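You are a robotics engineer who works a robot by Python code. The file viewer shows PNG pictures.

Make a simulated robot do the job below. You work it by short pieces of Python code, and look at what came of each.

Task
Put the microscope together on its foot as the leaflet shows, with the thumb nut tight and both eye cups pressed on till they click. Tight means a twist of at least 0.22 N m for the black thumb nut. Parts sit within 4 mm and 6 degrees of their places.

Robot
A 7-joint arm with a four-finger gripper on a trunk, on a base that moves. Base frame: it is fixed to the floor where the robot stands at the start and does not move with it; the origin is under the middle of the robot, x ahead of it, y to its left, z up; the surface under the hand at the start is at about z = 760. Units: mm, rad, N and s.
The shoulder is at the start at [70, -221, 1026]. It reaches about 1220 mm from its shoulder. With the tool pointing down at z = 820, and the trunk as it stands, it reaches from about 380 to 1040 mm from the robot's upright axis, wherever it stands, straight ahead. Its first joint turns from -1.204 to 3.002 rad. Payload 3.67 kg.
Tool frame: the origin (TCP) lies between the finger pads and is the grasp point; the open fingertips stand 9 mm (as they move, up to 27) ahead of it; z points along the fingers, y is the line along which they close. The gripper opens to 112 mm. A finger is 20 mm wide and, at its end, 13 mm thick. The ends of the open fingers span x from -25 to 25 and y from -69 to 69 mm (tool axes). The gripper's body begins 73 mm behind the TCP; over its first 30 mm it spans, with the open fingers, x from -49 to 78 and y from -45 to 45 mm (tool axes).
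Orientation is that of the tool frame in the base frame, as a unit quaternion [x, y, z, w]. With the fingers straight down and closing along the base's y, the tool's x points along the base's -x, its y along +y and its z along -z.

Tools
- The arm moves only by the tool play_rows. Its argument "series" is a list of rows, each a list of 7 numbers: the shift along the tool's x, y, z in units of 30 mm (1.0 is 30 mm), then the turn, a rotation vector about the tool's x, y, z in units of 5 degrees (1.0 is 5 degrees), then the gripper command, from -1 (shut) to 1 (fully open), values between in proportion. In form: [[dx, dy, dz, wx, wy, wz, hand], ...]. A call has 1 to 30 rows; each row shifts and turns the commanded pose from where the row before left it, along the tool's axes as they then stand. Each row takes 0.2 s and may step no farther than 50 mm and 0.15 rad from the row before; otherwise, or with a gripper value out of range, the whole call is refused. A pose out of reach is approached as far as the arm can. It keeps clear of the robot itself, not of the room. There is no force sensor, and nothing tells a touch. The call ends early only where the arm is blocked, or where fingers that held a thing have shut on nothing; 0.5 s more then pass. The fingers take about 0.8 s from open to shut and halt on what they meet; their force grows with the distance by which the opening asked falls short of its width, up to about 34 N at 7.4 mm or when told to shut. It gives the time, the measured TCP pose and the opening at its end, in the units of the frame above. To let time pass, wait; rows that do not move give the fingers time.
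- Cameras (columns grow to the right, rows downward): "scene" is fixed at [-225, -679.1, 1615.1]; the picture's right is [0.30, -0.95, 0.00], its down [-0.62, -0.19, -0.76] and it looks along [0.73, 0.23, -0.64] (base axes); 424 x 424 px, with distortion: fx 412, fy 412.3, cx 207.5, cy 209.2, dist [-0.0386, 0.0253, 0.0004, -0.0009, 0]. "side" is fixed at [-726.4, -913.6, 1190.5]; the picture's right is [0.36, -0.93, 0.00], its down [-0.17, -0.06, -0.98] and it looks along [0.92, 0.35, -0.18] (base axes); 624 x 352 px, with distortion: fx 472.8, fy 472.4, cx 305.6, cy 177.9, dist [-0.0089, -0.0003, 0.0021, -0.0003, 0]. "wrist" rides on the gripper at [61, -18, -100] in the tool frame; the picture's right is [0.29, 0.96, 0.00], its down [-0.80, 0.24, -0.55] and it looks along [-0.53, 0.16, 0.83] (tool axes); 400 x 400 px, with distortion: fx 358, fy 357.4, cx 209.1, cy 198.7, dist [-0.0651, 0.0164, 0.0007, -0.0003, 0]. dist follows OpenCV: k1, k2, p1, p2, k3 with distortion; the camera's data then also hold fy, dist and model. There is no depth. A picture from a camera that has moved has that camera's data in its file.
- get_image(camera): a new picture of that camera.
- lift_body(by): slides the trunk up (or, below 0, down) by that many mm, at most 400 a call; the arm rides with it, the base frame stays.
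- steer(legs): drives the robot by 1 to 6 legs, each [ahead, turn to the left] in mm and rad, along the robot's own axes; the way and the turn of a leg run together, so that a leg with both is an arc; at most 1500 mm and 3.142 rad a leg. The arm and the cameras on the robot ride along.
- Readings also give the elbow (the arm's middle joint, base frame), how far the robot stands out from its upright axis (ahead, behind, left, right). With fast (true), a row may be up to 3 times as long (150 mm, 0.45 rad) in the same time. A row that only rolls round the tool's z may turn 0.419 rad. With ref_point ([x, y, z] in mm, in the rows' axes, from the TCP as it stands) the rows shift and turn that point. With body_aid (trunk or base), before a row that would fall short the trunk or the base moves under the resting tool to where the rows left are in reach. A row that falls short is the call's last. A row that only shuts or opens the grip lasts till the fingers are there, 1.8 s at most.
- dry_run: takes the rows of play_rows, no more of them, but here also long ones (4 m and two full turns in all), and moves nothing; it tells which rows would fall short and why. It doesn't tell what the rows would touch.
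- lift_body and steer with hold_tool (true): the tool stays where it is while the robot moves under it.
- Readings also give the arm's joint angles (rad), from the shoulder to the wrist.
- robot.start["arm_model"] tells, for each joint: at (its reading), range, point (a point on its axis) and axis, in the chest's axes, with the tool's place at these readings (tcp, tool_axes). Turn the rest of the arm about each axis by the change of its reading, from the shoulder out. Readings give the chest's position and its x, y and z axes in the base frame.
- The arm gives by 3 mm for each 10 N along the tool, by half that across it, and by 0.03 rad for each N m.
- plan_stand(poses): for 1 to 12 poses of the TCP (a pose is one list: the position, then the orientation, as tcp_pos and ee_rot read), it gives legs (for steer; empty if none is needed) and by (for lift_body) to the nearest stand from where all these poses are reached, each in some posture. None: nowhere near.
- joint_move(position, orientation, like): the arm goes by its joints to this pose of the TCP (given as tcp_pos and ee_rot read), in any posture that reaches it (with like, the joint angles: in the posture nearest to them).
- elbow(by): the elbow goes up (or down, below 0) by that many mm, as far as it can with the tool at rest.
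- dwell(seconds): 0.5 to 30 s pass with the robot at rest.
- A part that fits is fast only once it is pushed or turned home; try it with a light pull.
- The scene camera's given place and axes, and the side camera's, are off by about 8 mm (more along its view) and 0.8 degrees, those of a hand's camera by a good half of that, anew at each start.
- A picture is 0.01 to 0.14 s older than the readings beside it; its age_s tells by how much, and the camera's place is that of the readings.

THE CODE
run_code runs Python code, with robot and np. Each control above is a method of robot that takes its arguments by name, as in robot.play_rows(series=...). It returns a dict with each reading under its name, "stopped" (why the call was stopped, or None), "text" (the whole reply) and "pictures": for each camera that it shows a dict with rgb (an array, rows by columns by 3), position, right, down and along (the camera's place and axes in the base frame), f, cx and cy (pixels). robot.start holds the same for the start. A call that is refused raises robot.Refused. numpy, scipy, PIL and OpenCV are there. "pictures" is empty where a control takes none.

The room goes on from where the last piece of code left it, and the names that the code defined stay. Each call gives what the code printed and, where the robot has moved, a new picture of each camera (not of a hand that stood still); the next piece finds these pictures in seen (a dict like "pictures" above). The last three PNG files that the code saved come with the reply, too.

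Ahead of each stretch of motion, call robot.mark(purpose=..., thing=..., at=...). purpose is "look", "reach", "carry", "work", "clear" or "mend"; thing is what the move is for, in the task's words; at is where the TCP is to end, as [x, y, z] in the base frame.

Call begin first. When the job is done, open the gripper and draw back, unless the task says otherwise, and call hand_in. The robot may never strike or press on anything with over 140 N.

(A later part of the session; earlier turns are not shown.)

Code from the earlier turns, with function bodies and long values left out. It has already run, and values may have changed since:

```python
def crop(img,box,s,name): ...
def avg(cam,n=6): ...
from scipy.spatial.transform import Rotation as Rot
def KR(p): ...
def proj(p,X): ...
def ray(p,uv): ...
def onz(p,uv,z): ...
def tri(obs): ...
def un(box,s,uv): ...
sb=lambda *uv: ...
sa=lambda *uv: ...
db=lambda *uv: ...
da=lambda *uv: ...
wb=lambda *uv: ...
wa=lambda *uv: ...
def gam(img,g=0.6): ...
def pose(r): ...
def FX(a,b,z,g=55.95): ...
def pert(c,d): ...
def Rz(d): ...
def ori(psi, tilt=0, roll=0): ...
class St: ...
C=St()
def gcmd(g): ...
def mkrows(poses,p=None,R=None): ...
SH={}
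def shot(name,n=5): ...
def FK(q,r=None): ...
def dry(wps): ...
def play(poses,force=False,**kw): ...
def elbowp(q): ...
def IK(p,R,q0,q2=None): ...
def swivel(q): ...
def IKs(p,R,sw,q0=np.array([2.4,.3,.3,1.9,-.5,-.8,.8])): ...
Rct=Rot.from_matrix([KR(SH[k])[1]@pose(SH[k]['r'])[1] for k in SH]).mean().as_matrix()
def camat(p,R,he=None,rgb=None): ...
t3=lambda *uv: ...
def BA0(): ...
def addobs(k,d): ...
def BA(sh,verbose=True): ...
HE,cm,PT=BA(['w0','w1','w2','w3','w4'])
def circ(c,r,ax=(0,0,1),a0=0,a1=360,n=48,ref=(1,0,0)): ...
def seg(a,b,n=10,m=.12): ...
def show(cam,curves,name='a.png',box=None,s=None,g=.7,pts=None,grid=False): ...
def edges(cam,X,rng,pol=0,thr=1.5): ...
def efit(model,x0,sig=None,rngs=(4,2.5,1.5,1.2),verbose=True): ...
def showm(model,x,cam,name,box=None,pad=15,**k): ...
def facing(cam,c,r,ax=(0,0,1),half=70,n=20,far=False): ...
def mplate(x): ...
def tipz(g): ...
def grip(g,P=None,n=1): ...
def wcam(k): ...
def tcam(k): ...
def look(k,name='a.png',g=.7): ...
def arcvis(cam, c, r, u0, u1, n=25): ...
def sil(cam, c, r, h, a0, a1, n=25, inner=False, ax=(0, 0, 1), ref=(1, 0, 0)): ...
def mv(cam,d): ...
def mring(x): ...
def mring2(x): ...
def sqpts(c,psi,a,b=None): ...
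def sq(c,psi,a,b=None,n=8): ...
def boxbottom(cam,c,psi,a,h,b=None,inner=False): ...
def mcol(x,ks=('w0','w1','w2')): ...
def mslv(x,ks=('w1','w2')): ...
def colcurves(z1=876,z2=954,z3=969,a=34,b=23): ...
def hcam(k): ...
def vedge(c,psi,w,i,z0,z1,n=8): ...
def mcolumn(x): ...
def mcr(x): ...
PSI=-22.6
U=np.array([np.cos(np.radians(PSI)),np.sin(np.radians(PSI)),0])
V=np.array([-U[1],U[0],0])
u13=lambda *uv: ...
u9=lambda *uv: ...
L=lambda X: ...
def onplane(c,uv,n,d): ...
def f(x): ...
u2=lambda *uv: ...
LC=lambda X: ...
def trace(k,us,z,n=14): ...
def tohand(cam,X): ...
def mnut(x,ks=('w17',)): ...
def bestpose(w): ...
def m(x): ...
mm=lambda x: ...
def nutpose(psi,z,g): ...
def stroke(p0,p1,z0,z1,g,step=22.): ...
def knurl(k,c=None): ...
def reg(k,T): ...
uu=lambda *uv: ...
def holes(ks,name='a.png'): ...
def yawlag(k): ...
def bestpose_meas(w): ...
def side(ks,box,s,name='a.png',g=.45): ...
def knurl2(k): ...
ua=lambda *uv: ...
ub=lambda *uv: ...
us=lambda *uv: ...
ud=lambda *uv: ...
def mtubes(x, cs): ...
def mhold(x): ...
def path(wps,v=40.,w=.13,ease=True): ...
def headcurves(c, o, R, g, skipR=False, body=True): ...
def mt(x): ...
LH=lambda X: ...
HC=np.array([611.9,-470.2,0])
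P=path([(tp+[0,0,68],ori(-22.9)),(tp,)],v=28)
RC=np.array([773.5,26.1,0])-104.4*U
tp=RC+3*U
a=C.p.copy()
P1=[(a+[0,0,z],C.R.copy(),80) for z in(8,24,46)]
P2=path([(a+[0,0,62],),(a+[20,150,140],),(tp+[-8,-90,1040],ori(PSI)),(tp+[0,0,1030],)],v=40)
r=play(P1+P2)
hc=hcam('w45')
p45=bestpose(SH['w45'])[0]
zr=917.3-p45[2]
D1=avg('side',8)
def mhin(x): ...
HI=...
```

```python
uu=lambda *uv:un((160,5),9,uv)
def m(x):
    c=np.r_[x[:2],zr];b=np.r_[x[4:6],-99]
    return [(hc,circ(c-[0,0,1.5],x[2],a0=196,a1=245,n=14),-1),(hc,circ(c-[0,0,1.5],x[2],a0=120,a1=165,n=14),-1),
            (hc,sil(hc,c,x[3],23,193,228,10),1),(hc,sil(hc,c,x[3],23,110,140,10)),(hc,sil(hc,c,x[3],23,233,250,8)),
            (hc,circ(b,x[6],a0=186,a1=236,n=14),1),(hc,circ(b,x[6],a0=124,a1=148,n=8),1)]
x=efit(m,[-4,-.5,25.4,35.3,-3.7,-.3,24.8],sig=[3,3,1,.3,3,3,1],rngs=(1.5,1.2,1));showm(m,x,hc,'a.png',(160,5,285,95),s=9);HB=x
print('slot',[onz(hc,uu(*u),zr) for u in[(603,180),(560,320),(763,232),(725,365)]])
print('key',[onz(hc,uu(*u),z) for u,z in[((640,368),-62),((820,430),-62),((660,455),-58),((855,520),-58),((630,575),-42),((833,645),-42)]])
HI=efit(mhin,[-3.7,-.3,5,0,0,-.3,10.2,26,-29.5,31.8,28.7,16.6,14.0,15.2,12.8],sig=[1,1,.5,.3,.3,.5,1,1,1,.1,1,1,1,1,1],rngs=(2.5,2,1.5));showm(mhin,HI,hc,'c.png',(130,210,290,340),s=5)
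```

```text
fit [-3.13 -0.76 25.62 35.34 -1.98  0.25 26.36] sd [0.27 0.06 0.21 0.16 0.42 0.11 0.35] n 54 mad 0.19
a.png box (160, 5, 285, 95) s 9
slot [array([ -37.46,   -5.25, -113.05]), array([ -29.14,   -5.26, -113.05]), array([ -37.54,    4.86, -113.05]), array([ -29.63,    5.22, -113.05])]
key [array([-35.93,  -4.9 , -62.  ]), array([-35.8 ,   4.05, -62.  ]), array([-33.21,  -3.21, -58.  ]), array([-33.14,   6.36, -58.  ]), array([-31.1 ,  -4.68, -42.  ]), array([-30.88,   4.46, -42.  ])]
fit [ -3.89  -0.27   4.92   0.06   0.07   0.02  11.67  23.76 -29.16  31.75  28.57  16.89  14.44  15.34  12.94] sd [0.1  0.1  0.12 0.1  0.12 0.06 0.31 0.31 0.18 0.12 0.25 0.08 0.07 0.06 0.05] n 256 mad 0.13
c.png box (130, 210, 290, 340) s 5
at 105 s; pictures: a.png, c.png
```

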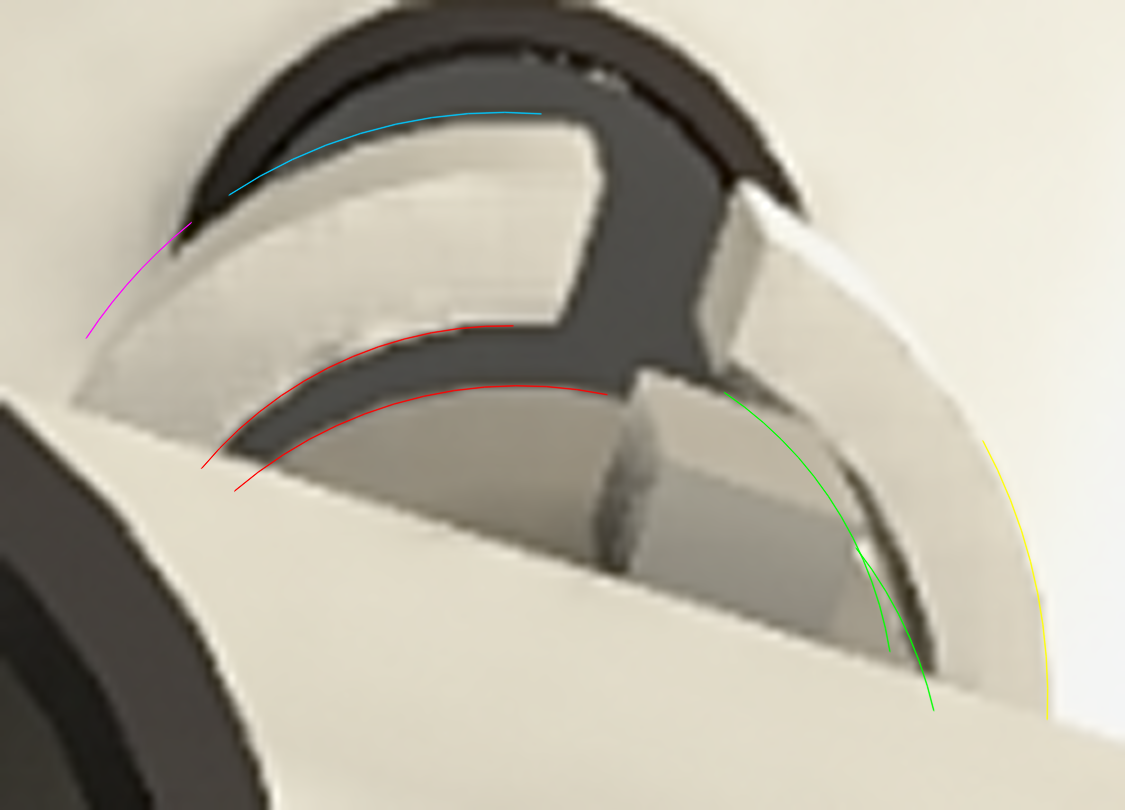

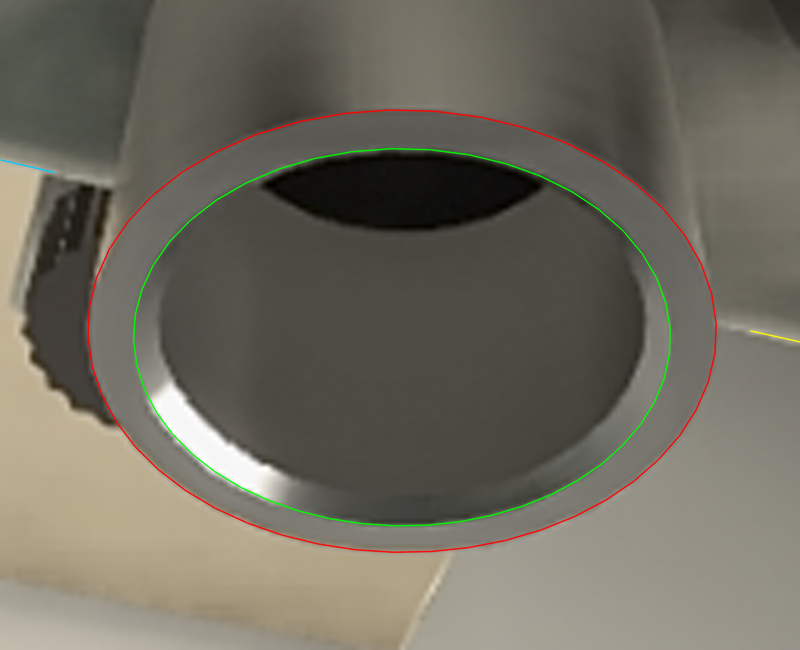

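```python
tp=C.p.copy();tp[2]=955
robot.mark(purpose='carry',thing='head',at=tp.tolist())
r=play([(np.r_[tp[:2],z],C.R,80) for z in(1024,1019,1015,1010)])
assert r['tcp_pos'][2]-C.p[2]<2.5
r=play([(np.r_[tp[:2],z],C.R,80) for z in(1000,988,981,976,970,963,958,955)]);look('w46','a.png')
D1=avg('side',8);cm['D1']=dict(cm['D'],rgb=D1['rgb']);show(cm['D1'],[],'b.png',(165,125,235,200),s=11)
```

```text
t 106.8 tcp [ 678.8   65.6 1008.8] err [-1.09  0.53 -1.2 ] rot err(deg,base) [-0.04 -0.22  0.11] gap 99.7 q [2.367, 0.113, 0.726, 1.806, -0.737, -0.899, 1.414]
t 108.5 tcp [680.5  64.3 963.6] err [ 0.61 -0.77  8.6 ] rot err(deg,base) [-0.02 -0.11  0.23] gap 99.7 q [2.316, 0.084, 0.689, 1.812, -0.766, -0.827, 1.431]
w46 cam in tool(read) [ 61.09 -17.4  -97.03] (cmd) [  60.34  -18.15 -105.5 ]
at 109 s; pictures: scene, wrist, side, a.png, b.png
```

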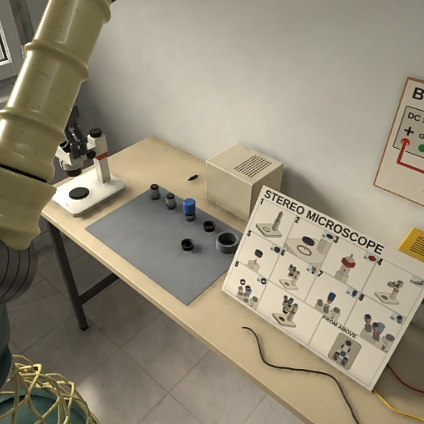

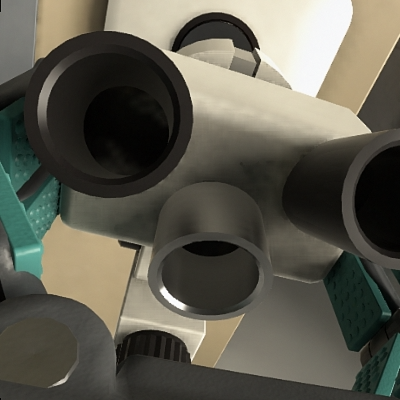

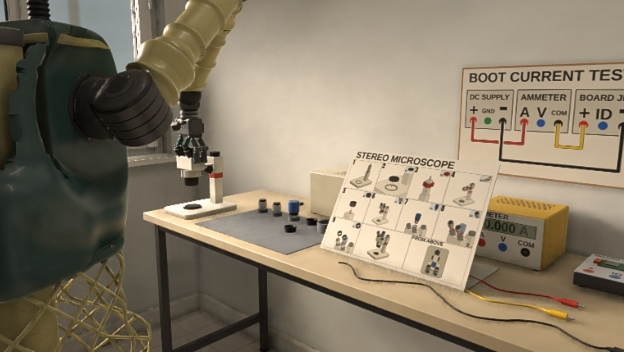

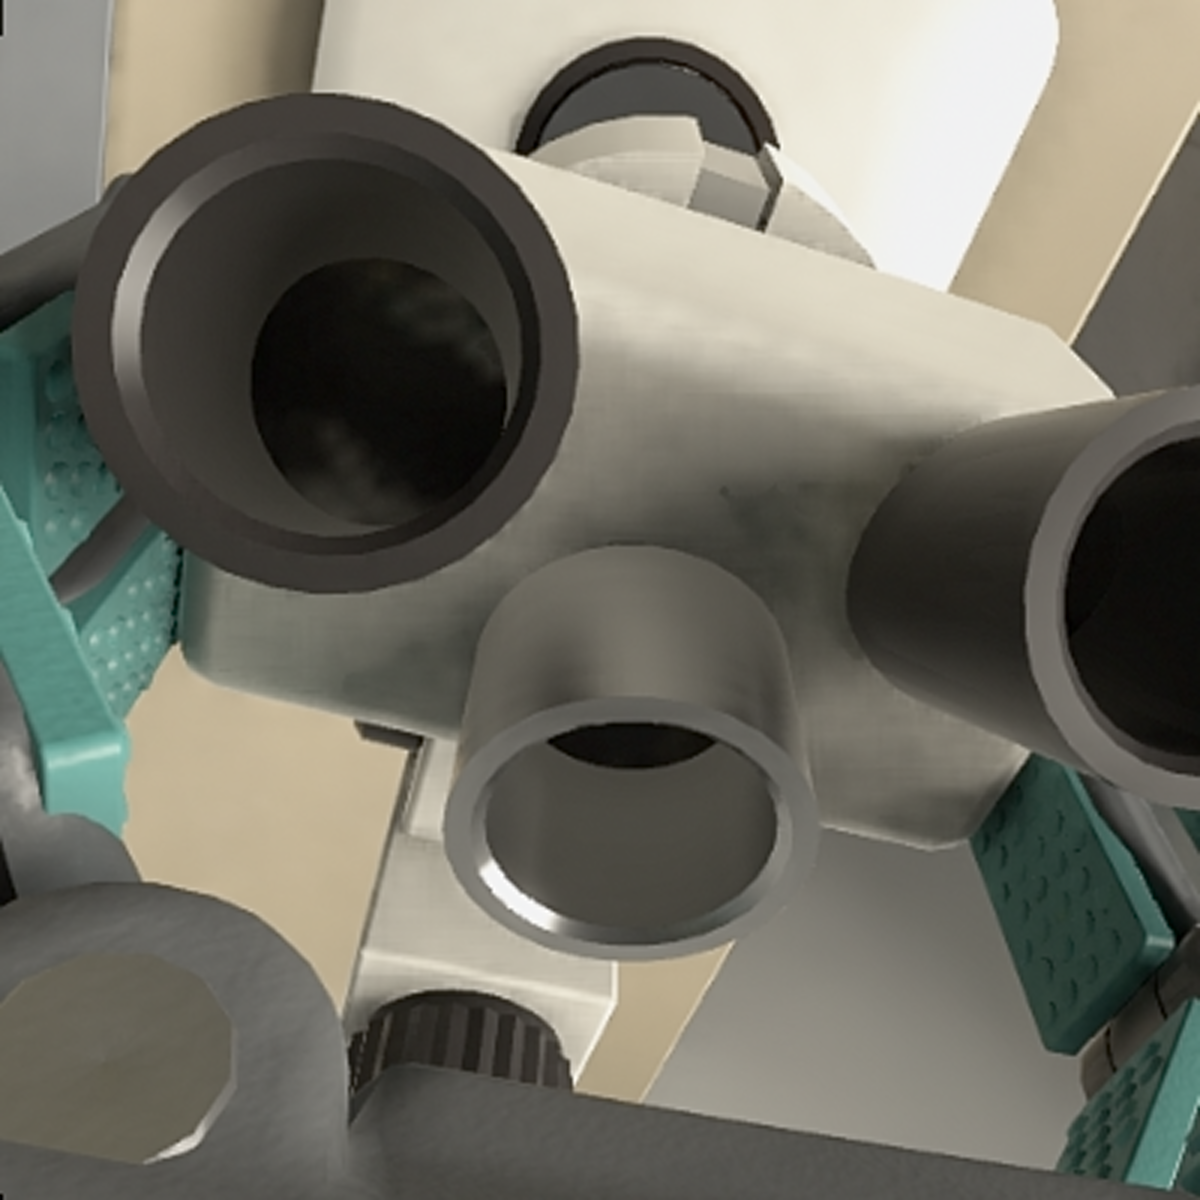

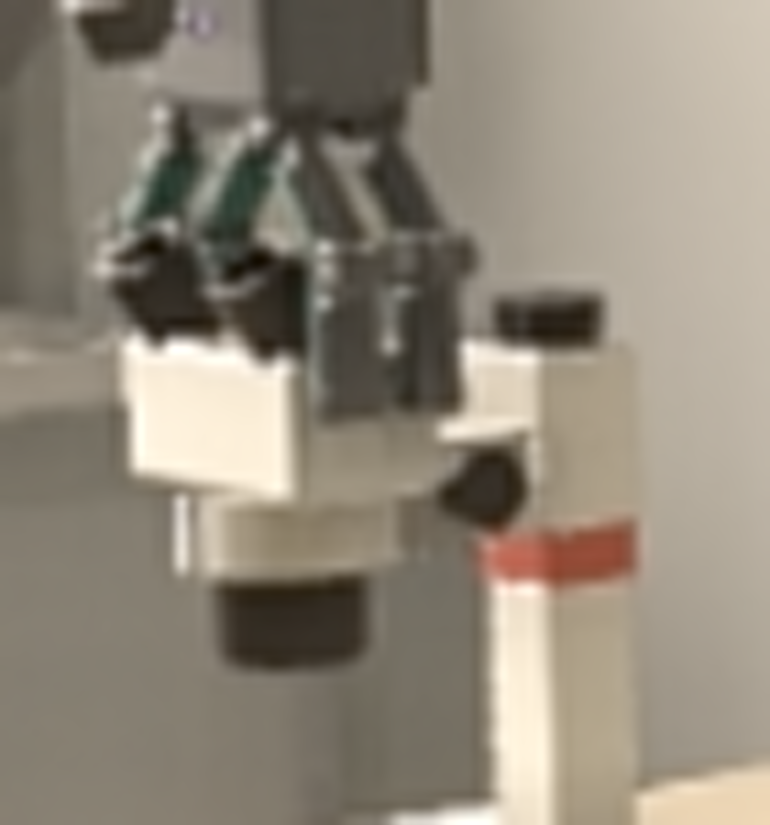

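```python
def measpose(w):
    p,R=pose(w['r']);Rc_=KR(w)[1].T@Rct;return .68*p+.32*(w['position']-Rc_@np.array([61.,-18.1,-98.2])),bestpose_meas(w)
def mcam(k):
    cm[k]=camat(*measpose(SH[k]),rgb=SH[k]['rgb']);return cm[k]
for k in('w46','w28','w25','w26','w21','w44','w45'):mcam(k)
print(measpose(SH['w46'])[0],measpose(SH['w44'])[0])
LR=lambda X:Rz(-PSI)@(X-RC)
def m(x): return [(cm['w24'],circ(x[:3],x[3],a0=80,a1=135,n=14)),(cm['w25'],circ(x[:3],x[3],a0=80,a1=140,n=14)),(cm['w28'],circ(x[:3],x[3],a0=195,a1=255,n=14)),(cm['w36'],circ(x[:3],x[3],a0=5,a1=40,n=8)),(cm['w42'],circ(x[:3],x[3],a0=5,a1=40,n=8)),(cm['w46'],circ(x[:3],x[3],a0=172,a1=200,n=10))]
x=efit(m,np.r_[RC[:2],919,35.1],sig=[2,2,9,.3],rngs=(4,3,1.5))
c=cm['D1'];Dp=dict(c)
def box(c0,z0,z1,a,b):
    A=sqpts(np.r_[c0[:2],z0],PSI,a,b);B=sqpts(np.r_[c0[:2],z1],PSI,a,b);return [A[1:],B[1:]]
off=np.array([0,0,0])
show(c,box(RC,922,968,50,93)+[facing(c,np.r_[RC[:2],z],35.1,half=90) for z in(918,894)]+[facing(c,np.r_[RC[:2],863],25,half=90)]+box([773.4,26.1],894,953.6,41,41),'a.png',(168,145,230,192),s=18)
show(cm['w46'],[],'b.png',(170,25,300,105),s=8)
```

```text
[680.48  64.51 963.17] [ 614.75 -471.4   863.9 ]
fit [677.85  67.15 919.27  34.81] sd [0.06 0.06 0.1  0.05] n 57 mad 0.28
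at 109 s; pictures: a.png, b.png
```

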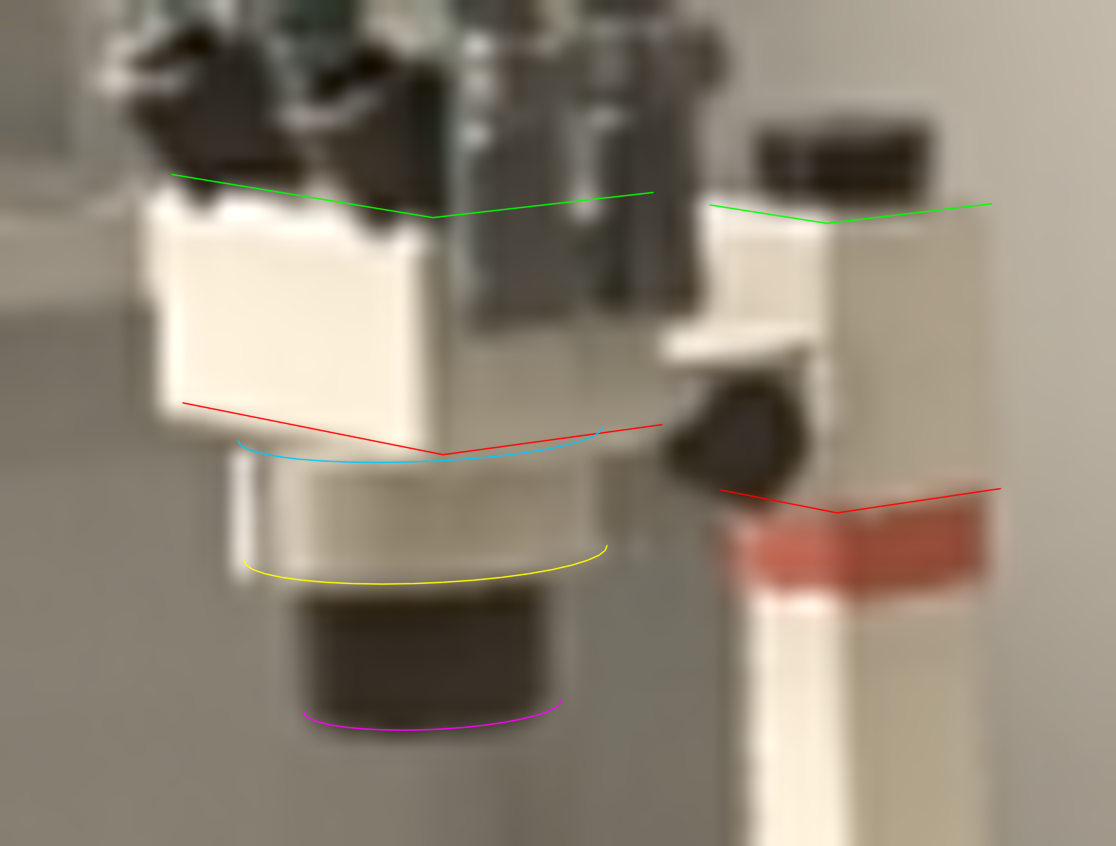

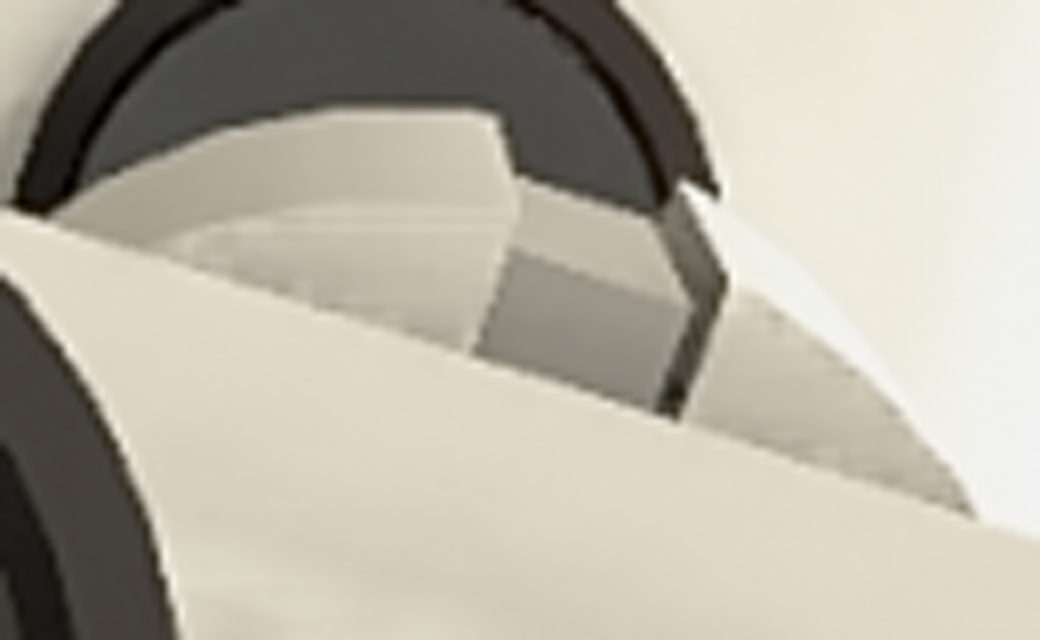

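```python
HEADC=measpose(SH['w46'])[0]-3.85*U-.27*V;HEADC[2]=0;print(HEADC)
def sides(cam,c,r,z0,z1,ax=(0,0,1),n=8):
    ax=np.array(ax,float);c=np.array(c,float);d=cam['position']-c;d=d-ax*(d@ax);D=np.linalg.norm(d);d/=D;e=np.cross(ax,d);ca=r/D;sa=np.sqrt(1-ca*ca)
    return [(cam,seg(c+r*(ca*d+s*sa*e)+ax*z0,c+r*(ca*d+s*sa*e)+ax*z1,n,0)) for s in(1,-1)]
def mblue(x,ks=('w1','w2','w10','w43')):
    o=[]
    for k in ks:
        c=cm[k];t=x[:3]
        o+=sides(c,t,x[3],-5,-33)+[(c,facing(c,t,x[4],half=80)),(c,facing(c,t,x[4],half=30,far=True,n=8)),(c,facing(c,t-[0,0,x[5]],x[3],half=60))]
    return o
BL=efit(mblue,[696,-321.5,827,18,16,39],rngs=(5,3,1.5));showm(mblue,BL,cm['w10'],'a.png',s=5)
a=C.p.copy();a[2]=962
robot.mark(purpose='clear',thing='head',at=(a+[0,0,68]).tolist())
P=[(a,C.R,80),(a,C.R,112)];p_=C.p;C.p=a;C.g=112.
P+=path([(a+[0,0,66],),([685,-60,1020],ori(PSI),90),([BL[0],BL[1]+25,915],ori(PSI),60),([BL[0],BL[1],872],ori(PSI),56)],v=42);C.p=p_
robot.mark(purpose='reach',thing='blue camera adapter',at=[BL[0],BL[1],833])
print(np.array([q for q,_,_ in P[:6]]))
play(P);look('w47','b.png');mcam('w47')
BL2=efit(lambda x:mblue(x,('w47',)),BL,sig=[3,3,.5,.1,.2,.5],rngs=(4,3,1.5))
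```

```text
[676.82  65.74   0.  ]
fit [ 698.34 -321.68  826.55   19.06   17.16   40.54] sd [0.12 0.03 0.12 0.04 0.05 0.16] n 242 mad 0.39
a.png box (143, 204, 256, 347) s 5
[[ 679.89   65.07  962.  ]
 [ 679.89   65.07  962.  ]
 [ 679.89   65.07  987.42]
 [ 679.89   65.07 1025.1 ]
 [ 680.24   55.74 1027.57]
 [ 681.7    18.64 1025.65]]
t 112.6 tcp [ 698.5 -320.7  870.5] err [ 0.16  0.98 -1.5 ] rot err(deg,base) [-0.09  0.13  0.  ] gap 56.1 q [2.321, 0.614, 0.321, 1.906, -1.059, -0.768, 1.07]
w47 cam in tool(read) [ 60.18 -18.93 -97.16] (cmd) [ 60.25 -17.73 -95.8 ]
fit [ 698.41 -321.43  826.61   19.14   17.11   36.  ] sd [0.21 0.03 0.45 0.07 0.06 0.35] n 61 mad 0.11
at 113 s; pictures: scene, wrist, side, a.png, b.png
```

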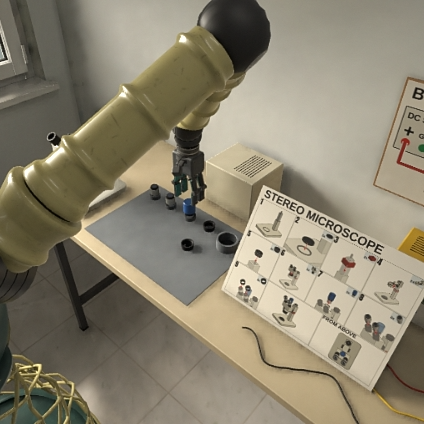

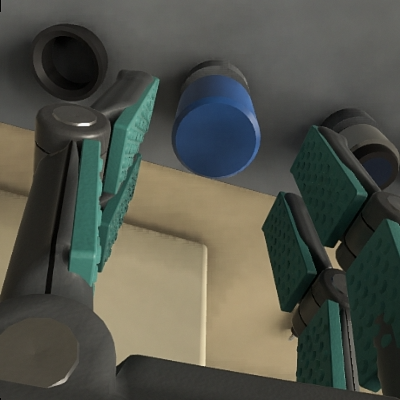

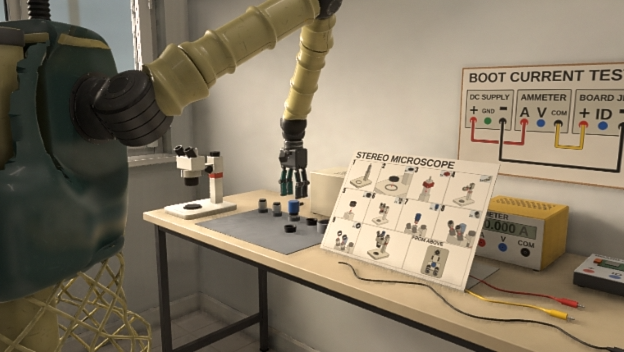

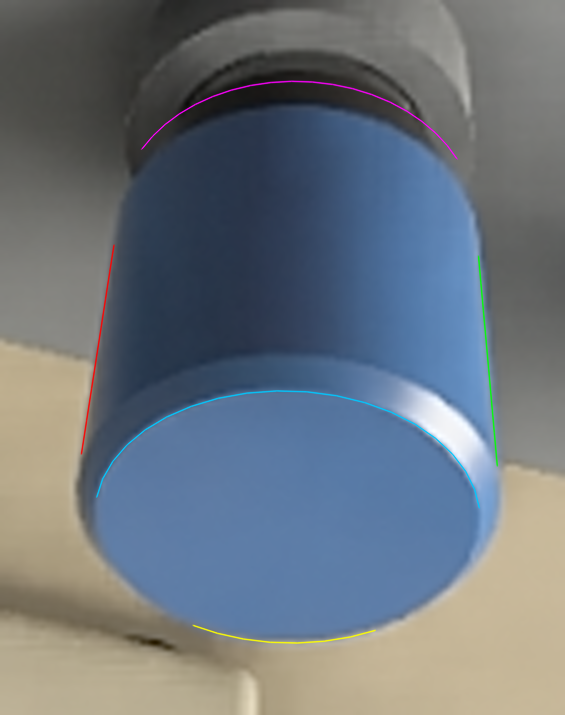

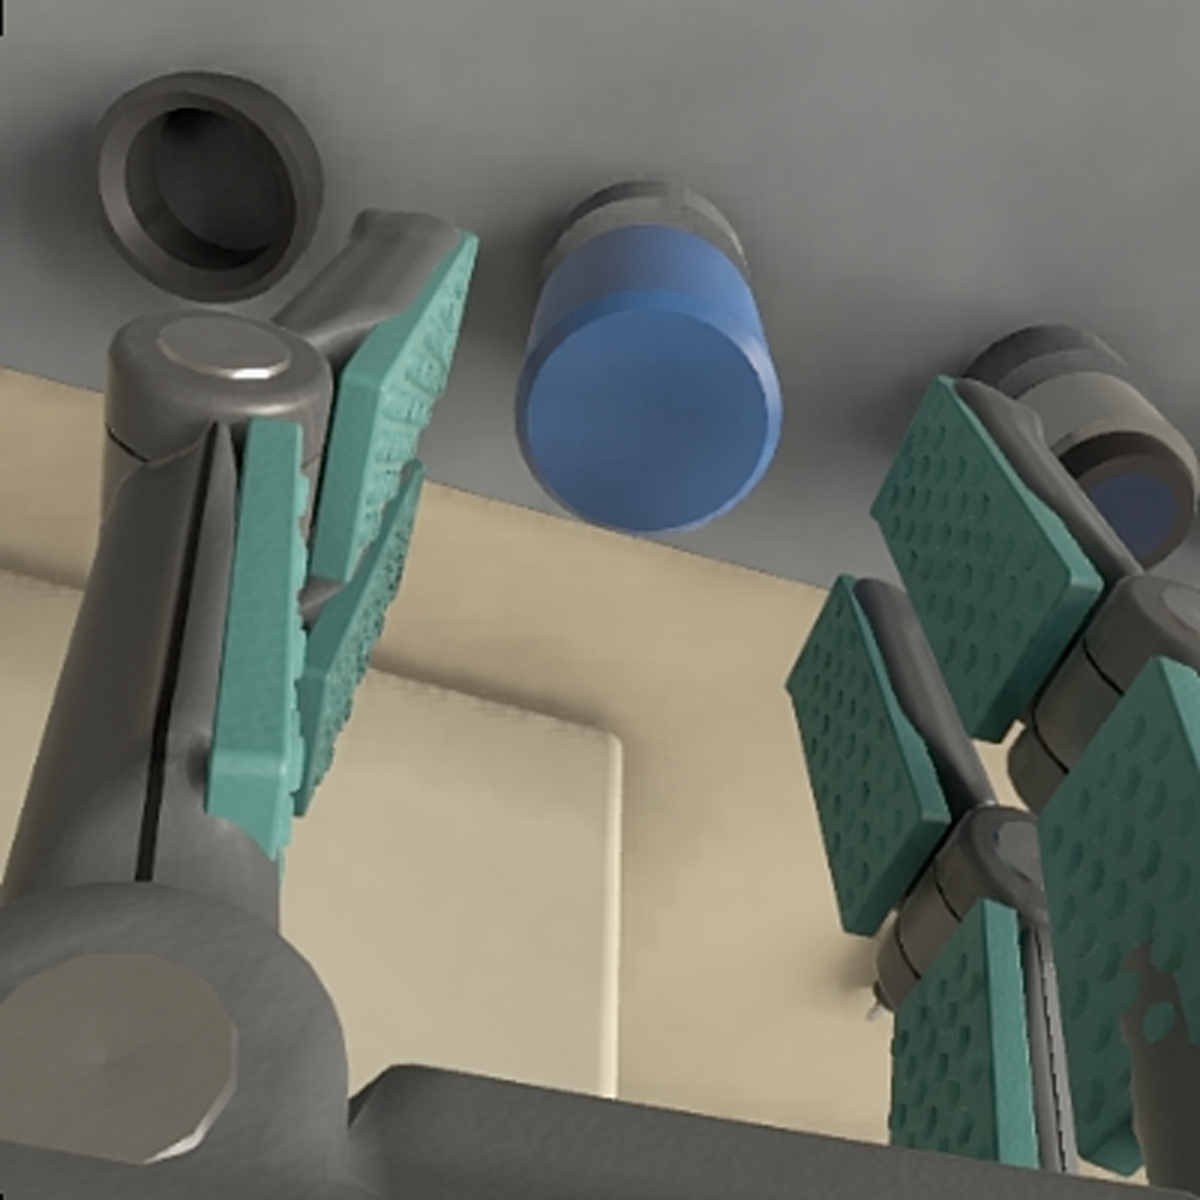

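```python
robot.mark(purpose='reach',thing='blue camera adapter',at=[698.3,-321.9,830])
P=path([([698.3,-321.9,830],)],v=24);r=play(P+grip(24,P));look('w48',None);mcam('w48')
assert 34<r['finger_gap']<40
PH=HEADC+11.2*U
robot.mark(purpose='carry',thing='blue camera adapter',at=(PH+[0,0,1038]).tolist())
a=C.p.copy()
r=play(path([(a+[0,0,45],),(a+[-3,130,200],),(PH+[2,-80,1086],),(PH+[0,0,1072],)],v=40));look('w49','a.png');mcam('w49')
```

```text
t 114.0 tcp [ 697.9 -322.3  828.3] err [-0.4 -0.4 -1.7] rot err(deg,base) [0.04 0.22 0.  ] gap 36.9 q [2.253, 0.6, 0.312, 1.892, -1.096, -0.709, 1.094]
w48 cam in tool(read) [ 61.23 -18.36 -97.55] (cmd) [ 61.06 -18.81 -96.1 ]
t 117.6 tcp [ 687.9   61.6 1072.2] err [0.74 0.16 0.2 ] rot err(deg,base) [0.02 0.11 0.  ] gap 36.9 q [2.428, 0.138, 0.749, 1.761, -0.668, -0.997, 1.353]
w49 cam in tool(read) [ 60.39 -18.05 -97.77] (cmd) [ 59.57 -17.58 -98.1 ]
at 118 s; pictures: scene, wrist, side, a.png
```

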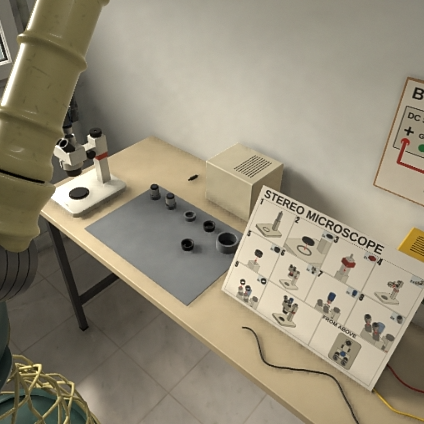

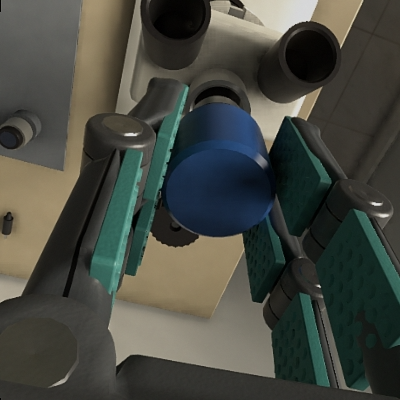

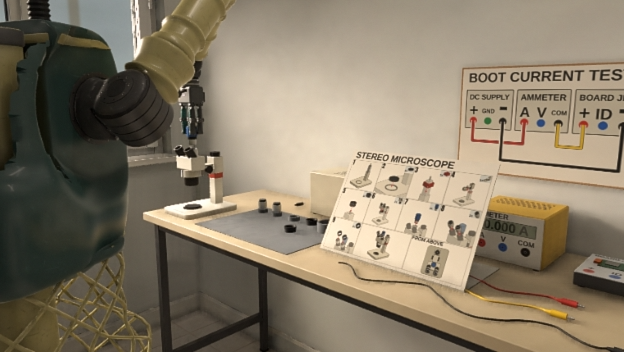

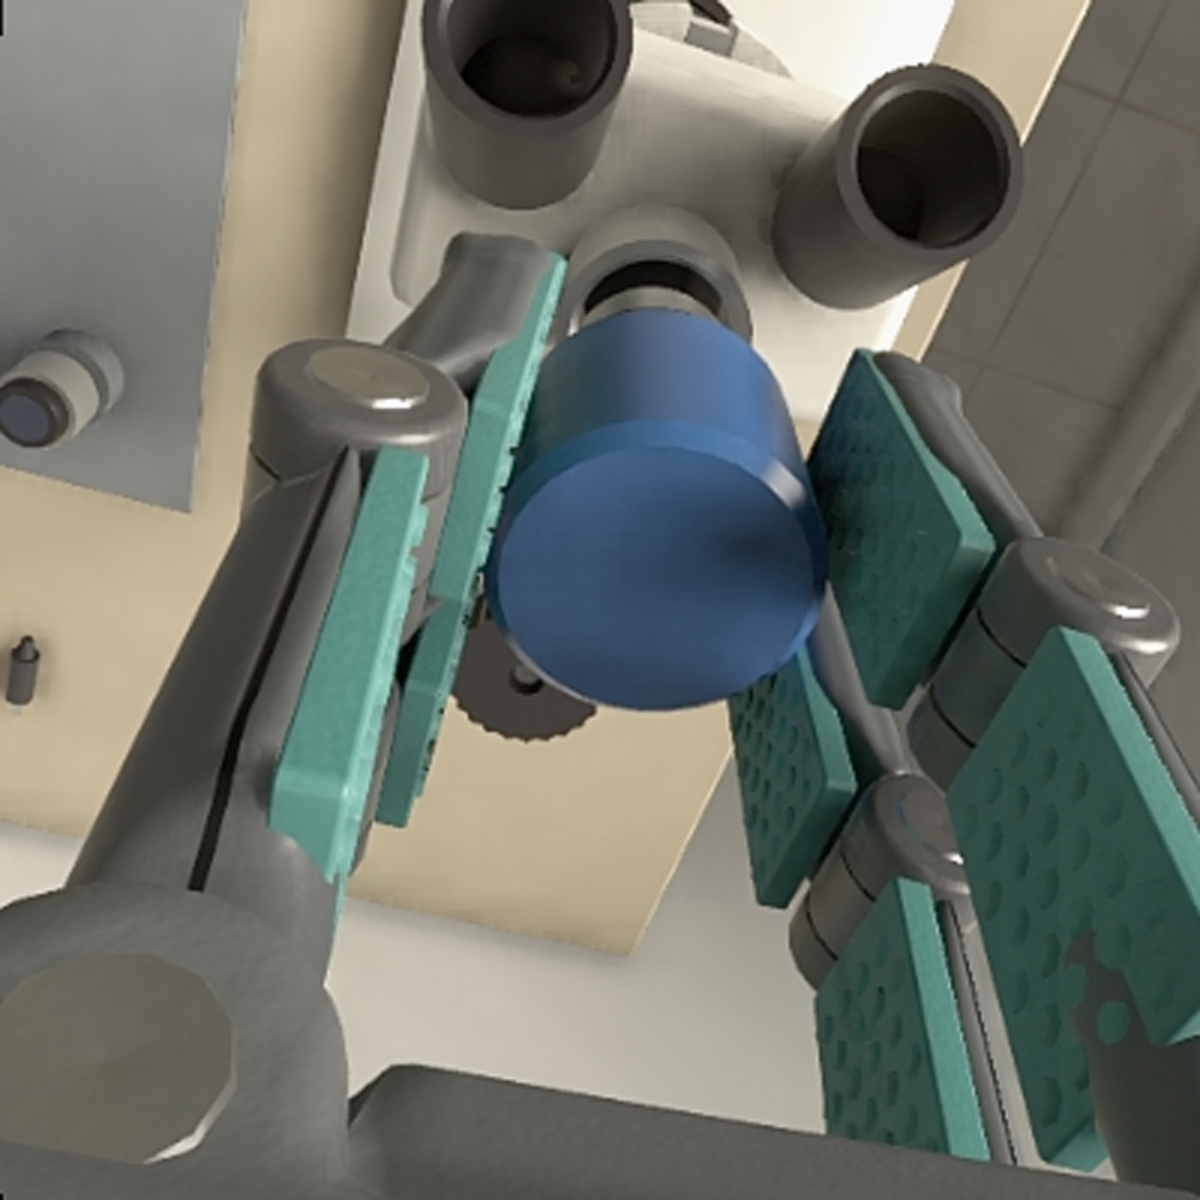

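```python
hc=hcam('w49');c=cm['w49']
def m(x):
    t=x[:3];return [(hc,circ(t,17.13)),(hc,facing(hc,np.r_[x[3:5],t[2]-63.3],12.7,half=40,n=14),1)]
xb=efit(m,[0,0,-2.3,0,0],rngs=(3,2,1.2))
AX=-np.sin(np.radians(30))*U+np.cos(np.radians(30))*np.array([0,0,1.])
def mh2(x):
    c46=mv(cm['w46'],x[13:16]);pc=x[:3];eR=x[3:6];eL=x[6:9];up=(0,0,1)
    return [(c46,circ(pc,x[9])),(c46,circ(pc,x[10])),(c46,circ(eR,x[11],AX)),(c46,circ(eR,x[12],AX)),(c46,circ(eL,x[11],AX,185,350,30,U)),(c46,circ(eL,x[12],AX,185,350,30,U)),
      (c,facing(c,pc,x[9],half=65)),(c,facing(c,pc,x[10]-.8,half=45)),(c,facing(c,eL,x[11],AX,half=85,far=True,n=30)),(c,facing(c,eL,x[12],AX,half=85,n=30),-1),(c,circ(eR,x[12],AX,-70,70,25,U)),(c,circ(eR,x[11],AX,75,110,8,U)),(c,circ(eR,x[11],AX,-90,-65,6,U))]
H2=efit(mh2,np.r_[PH+[0,0,992.5],HEADC-29.4*U-31.8*V+[0,0,997.2],HEADC-29.4*U+31.8*V+[0,0,997.2],16.8,14.4,15.3,12.9,0,0,0],sig=[2]*9+[.5]*4+[.5]*3,rngs=(3,2,1.2));showm(mh2,H2,c,'a.png',(130,0,350,130),s=5)
print('tube in hand',tohand(c,H2[:3]),[Rz(-PSI)@(H2[i:i+3]-HEADC) for i in(0,3,6)])
```

```text
fit [-0.21 -0.07 -1.22 -1.02 -0.18] sd [0.07 0.04 0.13 0.07 0.11] n 60 mad 0.13
fit [688.64  62.68 991.56 637.96  49.04 997.34 662.55 107.7  996.7   17.08  14.58  15.26  12.87   0.34   1.48   0.31] sd [0.3  0.05 0.78 0.09 0.09 0.75 0.18 0.19 0.75 0.08 0.07 0.07 0.06 0.07 0.04 0.47] n 350 mad 0.16
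a.png box (130, 0, 350, 130) s 5
tube in hand [[  0.18   1.19 -80.53]] [array([ 12.09,   1.71, 991.56]), array([-29.46, -30.35, 997.34]), array([-29.3 ,  33.25, 996.7 ])]
at 118 s; pictures: a.png
```

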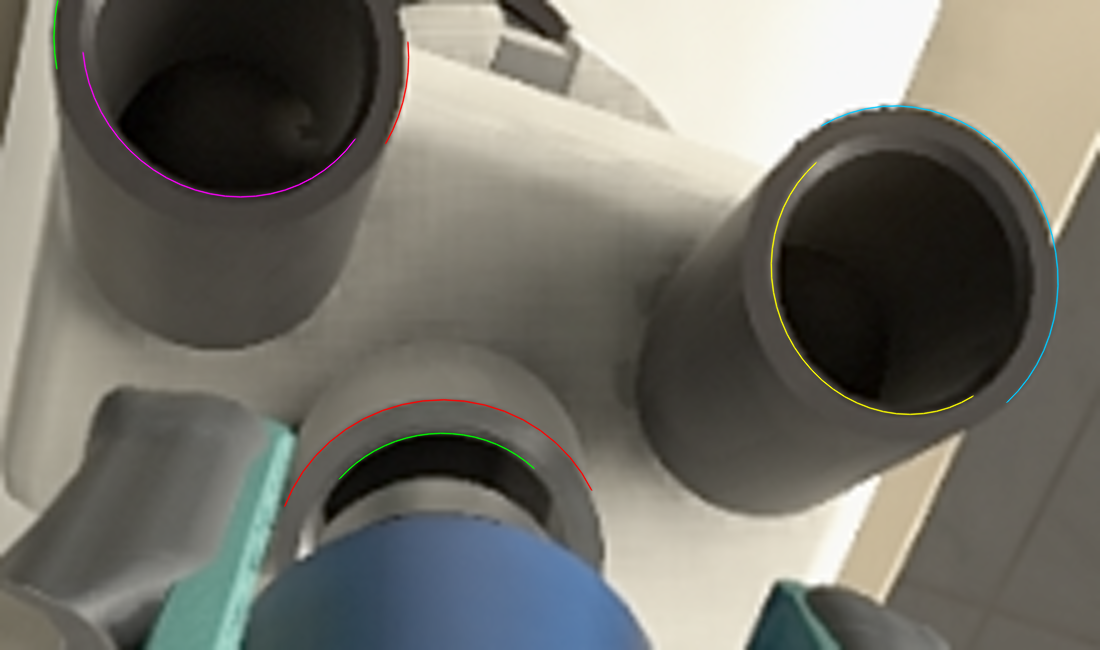

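```python
tp=C.p+.7*U+1.3*V
robot.mark(purpose='carry',thing='blue camera adapter',at=[tp[0],tp[1],1033])
r=play([(np.r_[tp[:2],z],C.R,24) for z in(1066,1060,1056,1052,1048)])
assert r['tcp_pos'][2]-C.p[2]<2.5
r=play([(np.r_[tp[:2],z],C.R,24) for z in(1041,1036,1032)]);look('w50','a.png');mcam('w50')
def sideview(name='b.png',box=(165,115,235,190),s=11,cv=[]):
    cm['D1']=dict(cm['D'],rgb=avg('side',8)['rgb']);show(cm['D1'],cv,name,box,s=s)
sideview()
```

```text
t 119.0 tcp [ 688.1   63.  1048. ] err [-0.2   0.63  0.  ] rot err(deg,base) [-0.09  0.13  0.  ] gap 36.9 q [2.407, 0.119, 0.728, 1.77, -0.677, -0.958, 1.36]
t 119.9 tcp [ 688.2   63.1 1036.9] err [-0.1   0.73  4.9 ] rot err(deg,base) [-0.18  0.27  0.  ] gap 36.9 q [2.393, 0.117, 0.726, 1.773, -0.691, -0.944, 1.368]
w50 cam in tool(read) [ 61.33 -18.06 -97.32] (cmd) [  61.4   -16.97 -102.5 ]
at 120 s; pictures: scene, wrist, side, a.png, b.png
```

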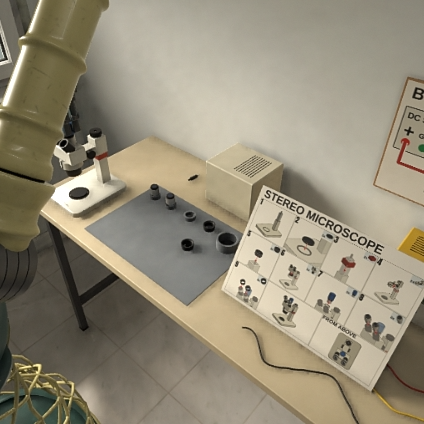

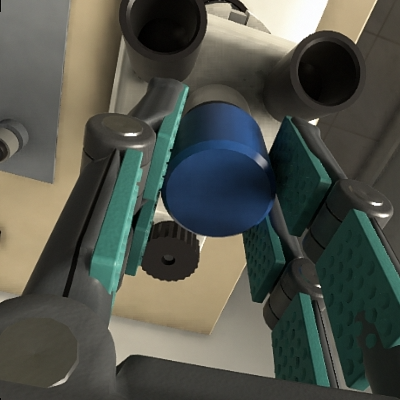

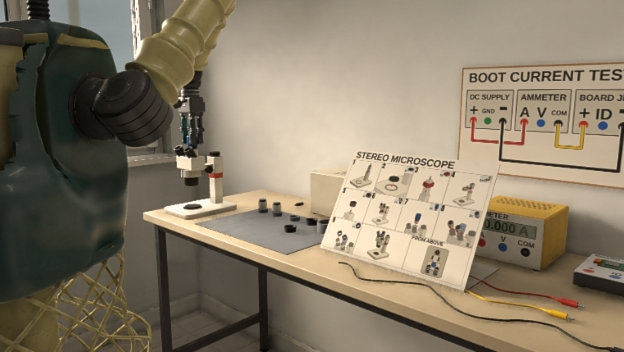

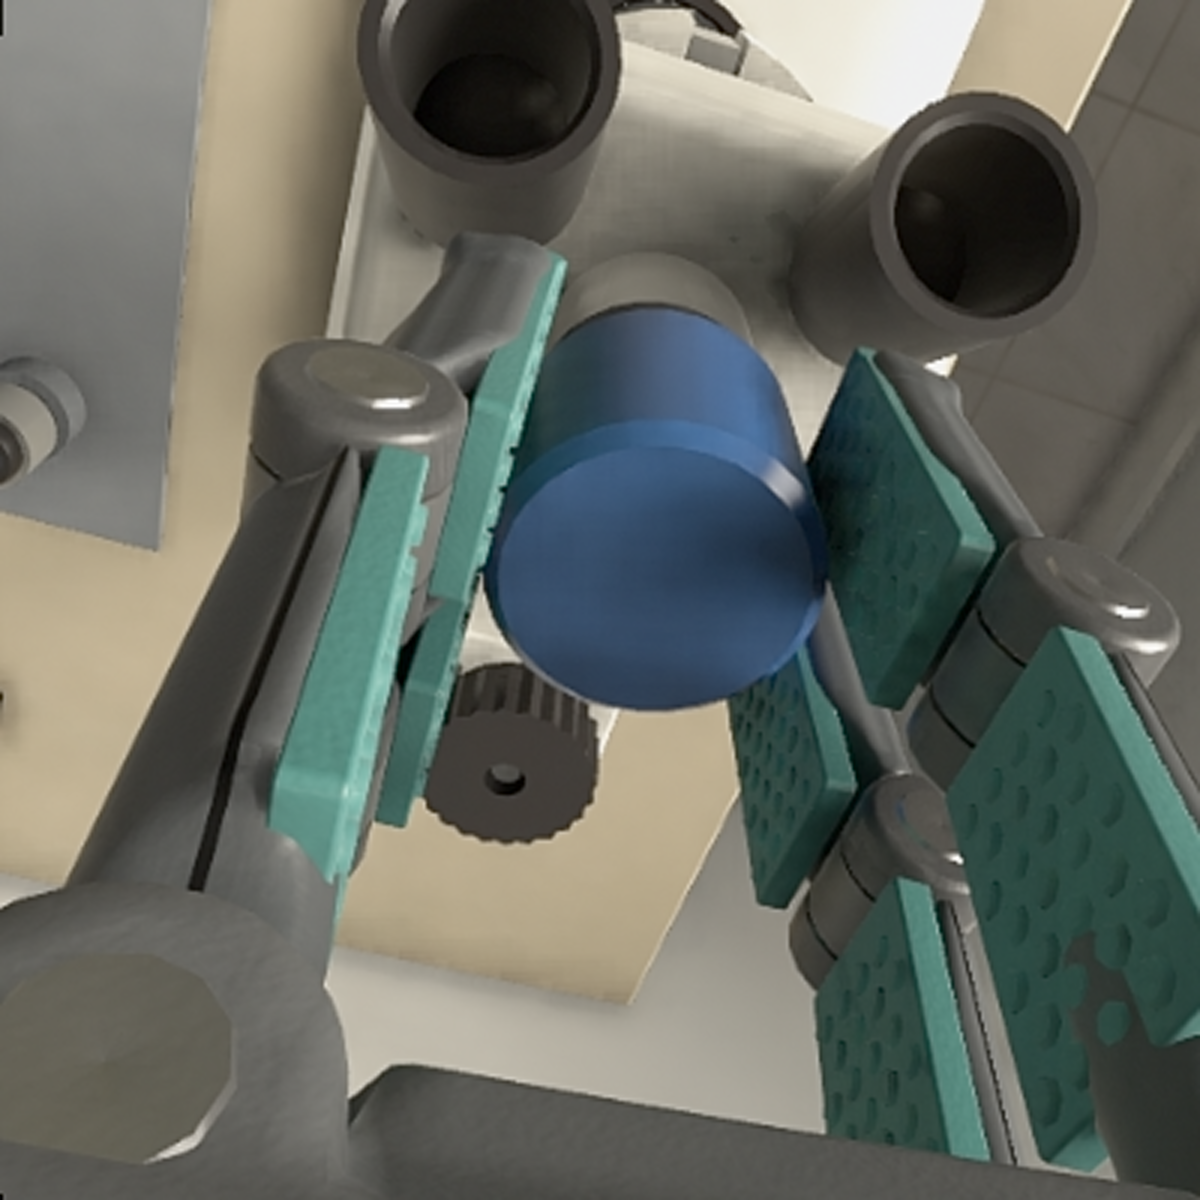

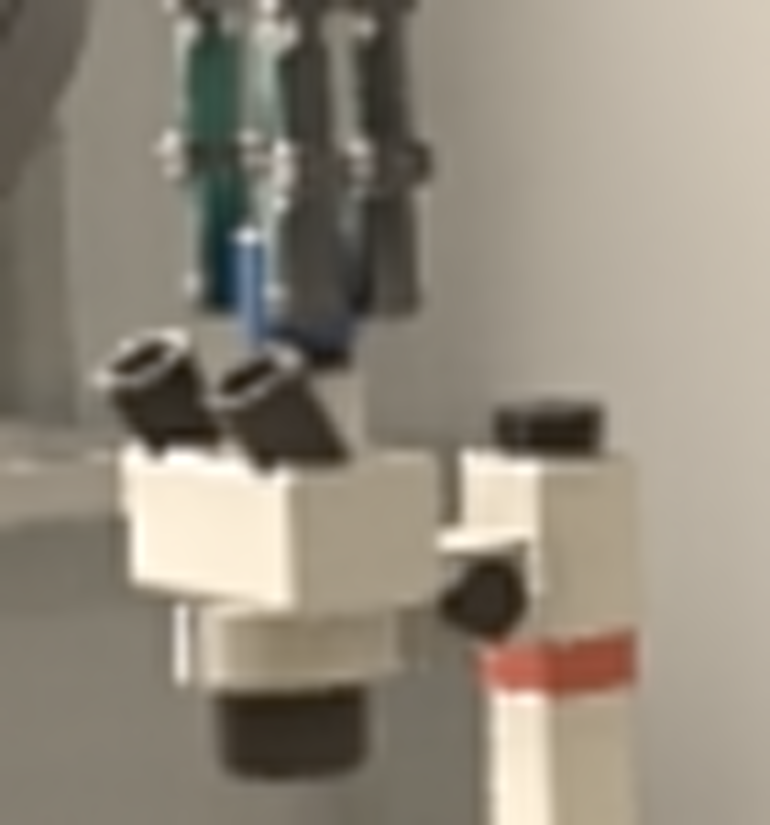

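```python
def mep(x,ks):
    o=[]
    for k in ks:
        c=cm[k] if isinstance(k,str) else k;t=x[:3]
        o+=[(c,circ(t,x[3],n=30)),(c,facing(c,t-[0,0,x[5]],x[4],half=70),-1),(c,facing(c,t-[0,0,x[7]],x[6],half=60),1)]+sides(c,t,x[6],-11,-26)+[(c,facing(c,t-[0,0,1.3],x[4],half=60,far=True),-1)]
    return o
g0=[9,12,8,14.5,28]
EP1=efit(lambda x:mep(x,['w3','w4','w12','w19']),[759.3,-174.4,808.8]+g0,rngs=(3,2,1.5));showm(lambda x:mep(x,['w4']),EP1,cm['w4'],'b.png',s=7,pad=30)
EP2=efit(lambda x:mep(x,['w3','w4','w2']),np.r_[730,-243.5,EP1[2:]],sig=[3,3]+[.1]*6,rngs=(3,2,1.5))
a=C.p.copy();a[2]=1036
robot.mark(purpose='clear',thing='blue camera adapter',at=(a+[0,0,40]).tolist())
P=[(a,C.R,24),(a,C.R,56)];p_=C.p;C.p=a;C.g=56.
P+=path([(a+[0,0,40],),([700,-40,1060],),([752,-165,920],ori(PSI),48),([EP1[0],EP1[1],853],ori(PSI),46)],v=42);C.p=p_
print(np.array([Rz(-PSI)@(q-HEADC) for q,_,_ in P[:9]]))
robot.mark(purpose='reach',thing='first eyepiece',at=[EP1[0],EP1[1],814])
play(P);look('w51','a.png');mcam('w51')
E1=efit(lambda x:mep(x,['w51']),EP1,sig=[3,3,.4]+[.05]*5,rngs=(4,3,1.5))
```

```text
fit [ 759.8  -174.24  809.29    9.13   13.23    7.54   15.99   27.44] sd [0.06 0.04 0.08 0.04 0.07 0.15 0.05 0.12] n 388 mad 0.31
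b.png box (188, 261, 300, 385) s 7
fit [ 730.52 -243.45  809.26    9.07   13.27    7.52   15.99   27.42] sd [0.1  0.04 0.08 0.05 0.05 0.08 0.05 0.08] n 311 mad 0.26
[[  11.9     1.3  1036.  ]
 [  11.9     1.3  1036.  ]
 [  11.9     1.3  1063.74]
 [  16.37   -7.21 1074.95]
 [  39.22  -49.66 1068.74]
 [  63.22  -90.48 1059.35]
 [  84.92 -118.27 1041.76]
 [ 109.34 -143.74 1013.49]
 [ 132.67 -164.82  978.6 ]]
t 123.3 tcp [ 758.4 -172.3  853. ] err [-1.4   1.94  0.  ] rot err(deg,base) [ 0.45 -0.09  0.23] gap 45.6 q [2.18, 0.368, 0.464, 1.758, -0.934, -0.749, 1.161]
w51 cam in tool(read) [ 60.08 -17.84 -98.65] (cmd) [ 61.89 -17.59 -98.6 ]
fit [ 759.55 -173.42  807.33    9.16   13.17    7.57   15.98   27.41] sd [0.18 0.03 0.41 0.04 0.05 0.06 0.05 0.06] n 106 mad 0.17
at 123 s; pictures: scene, wrist, side, b.png, a.png
```

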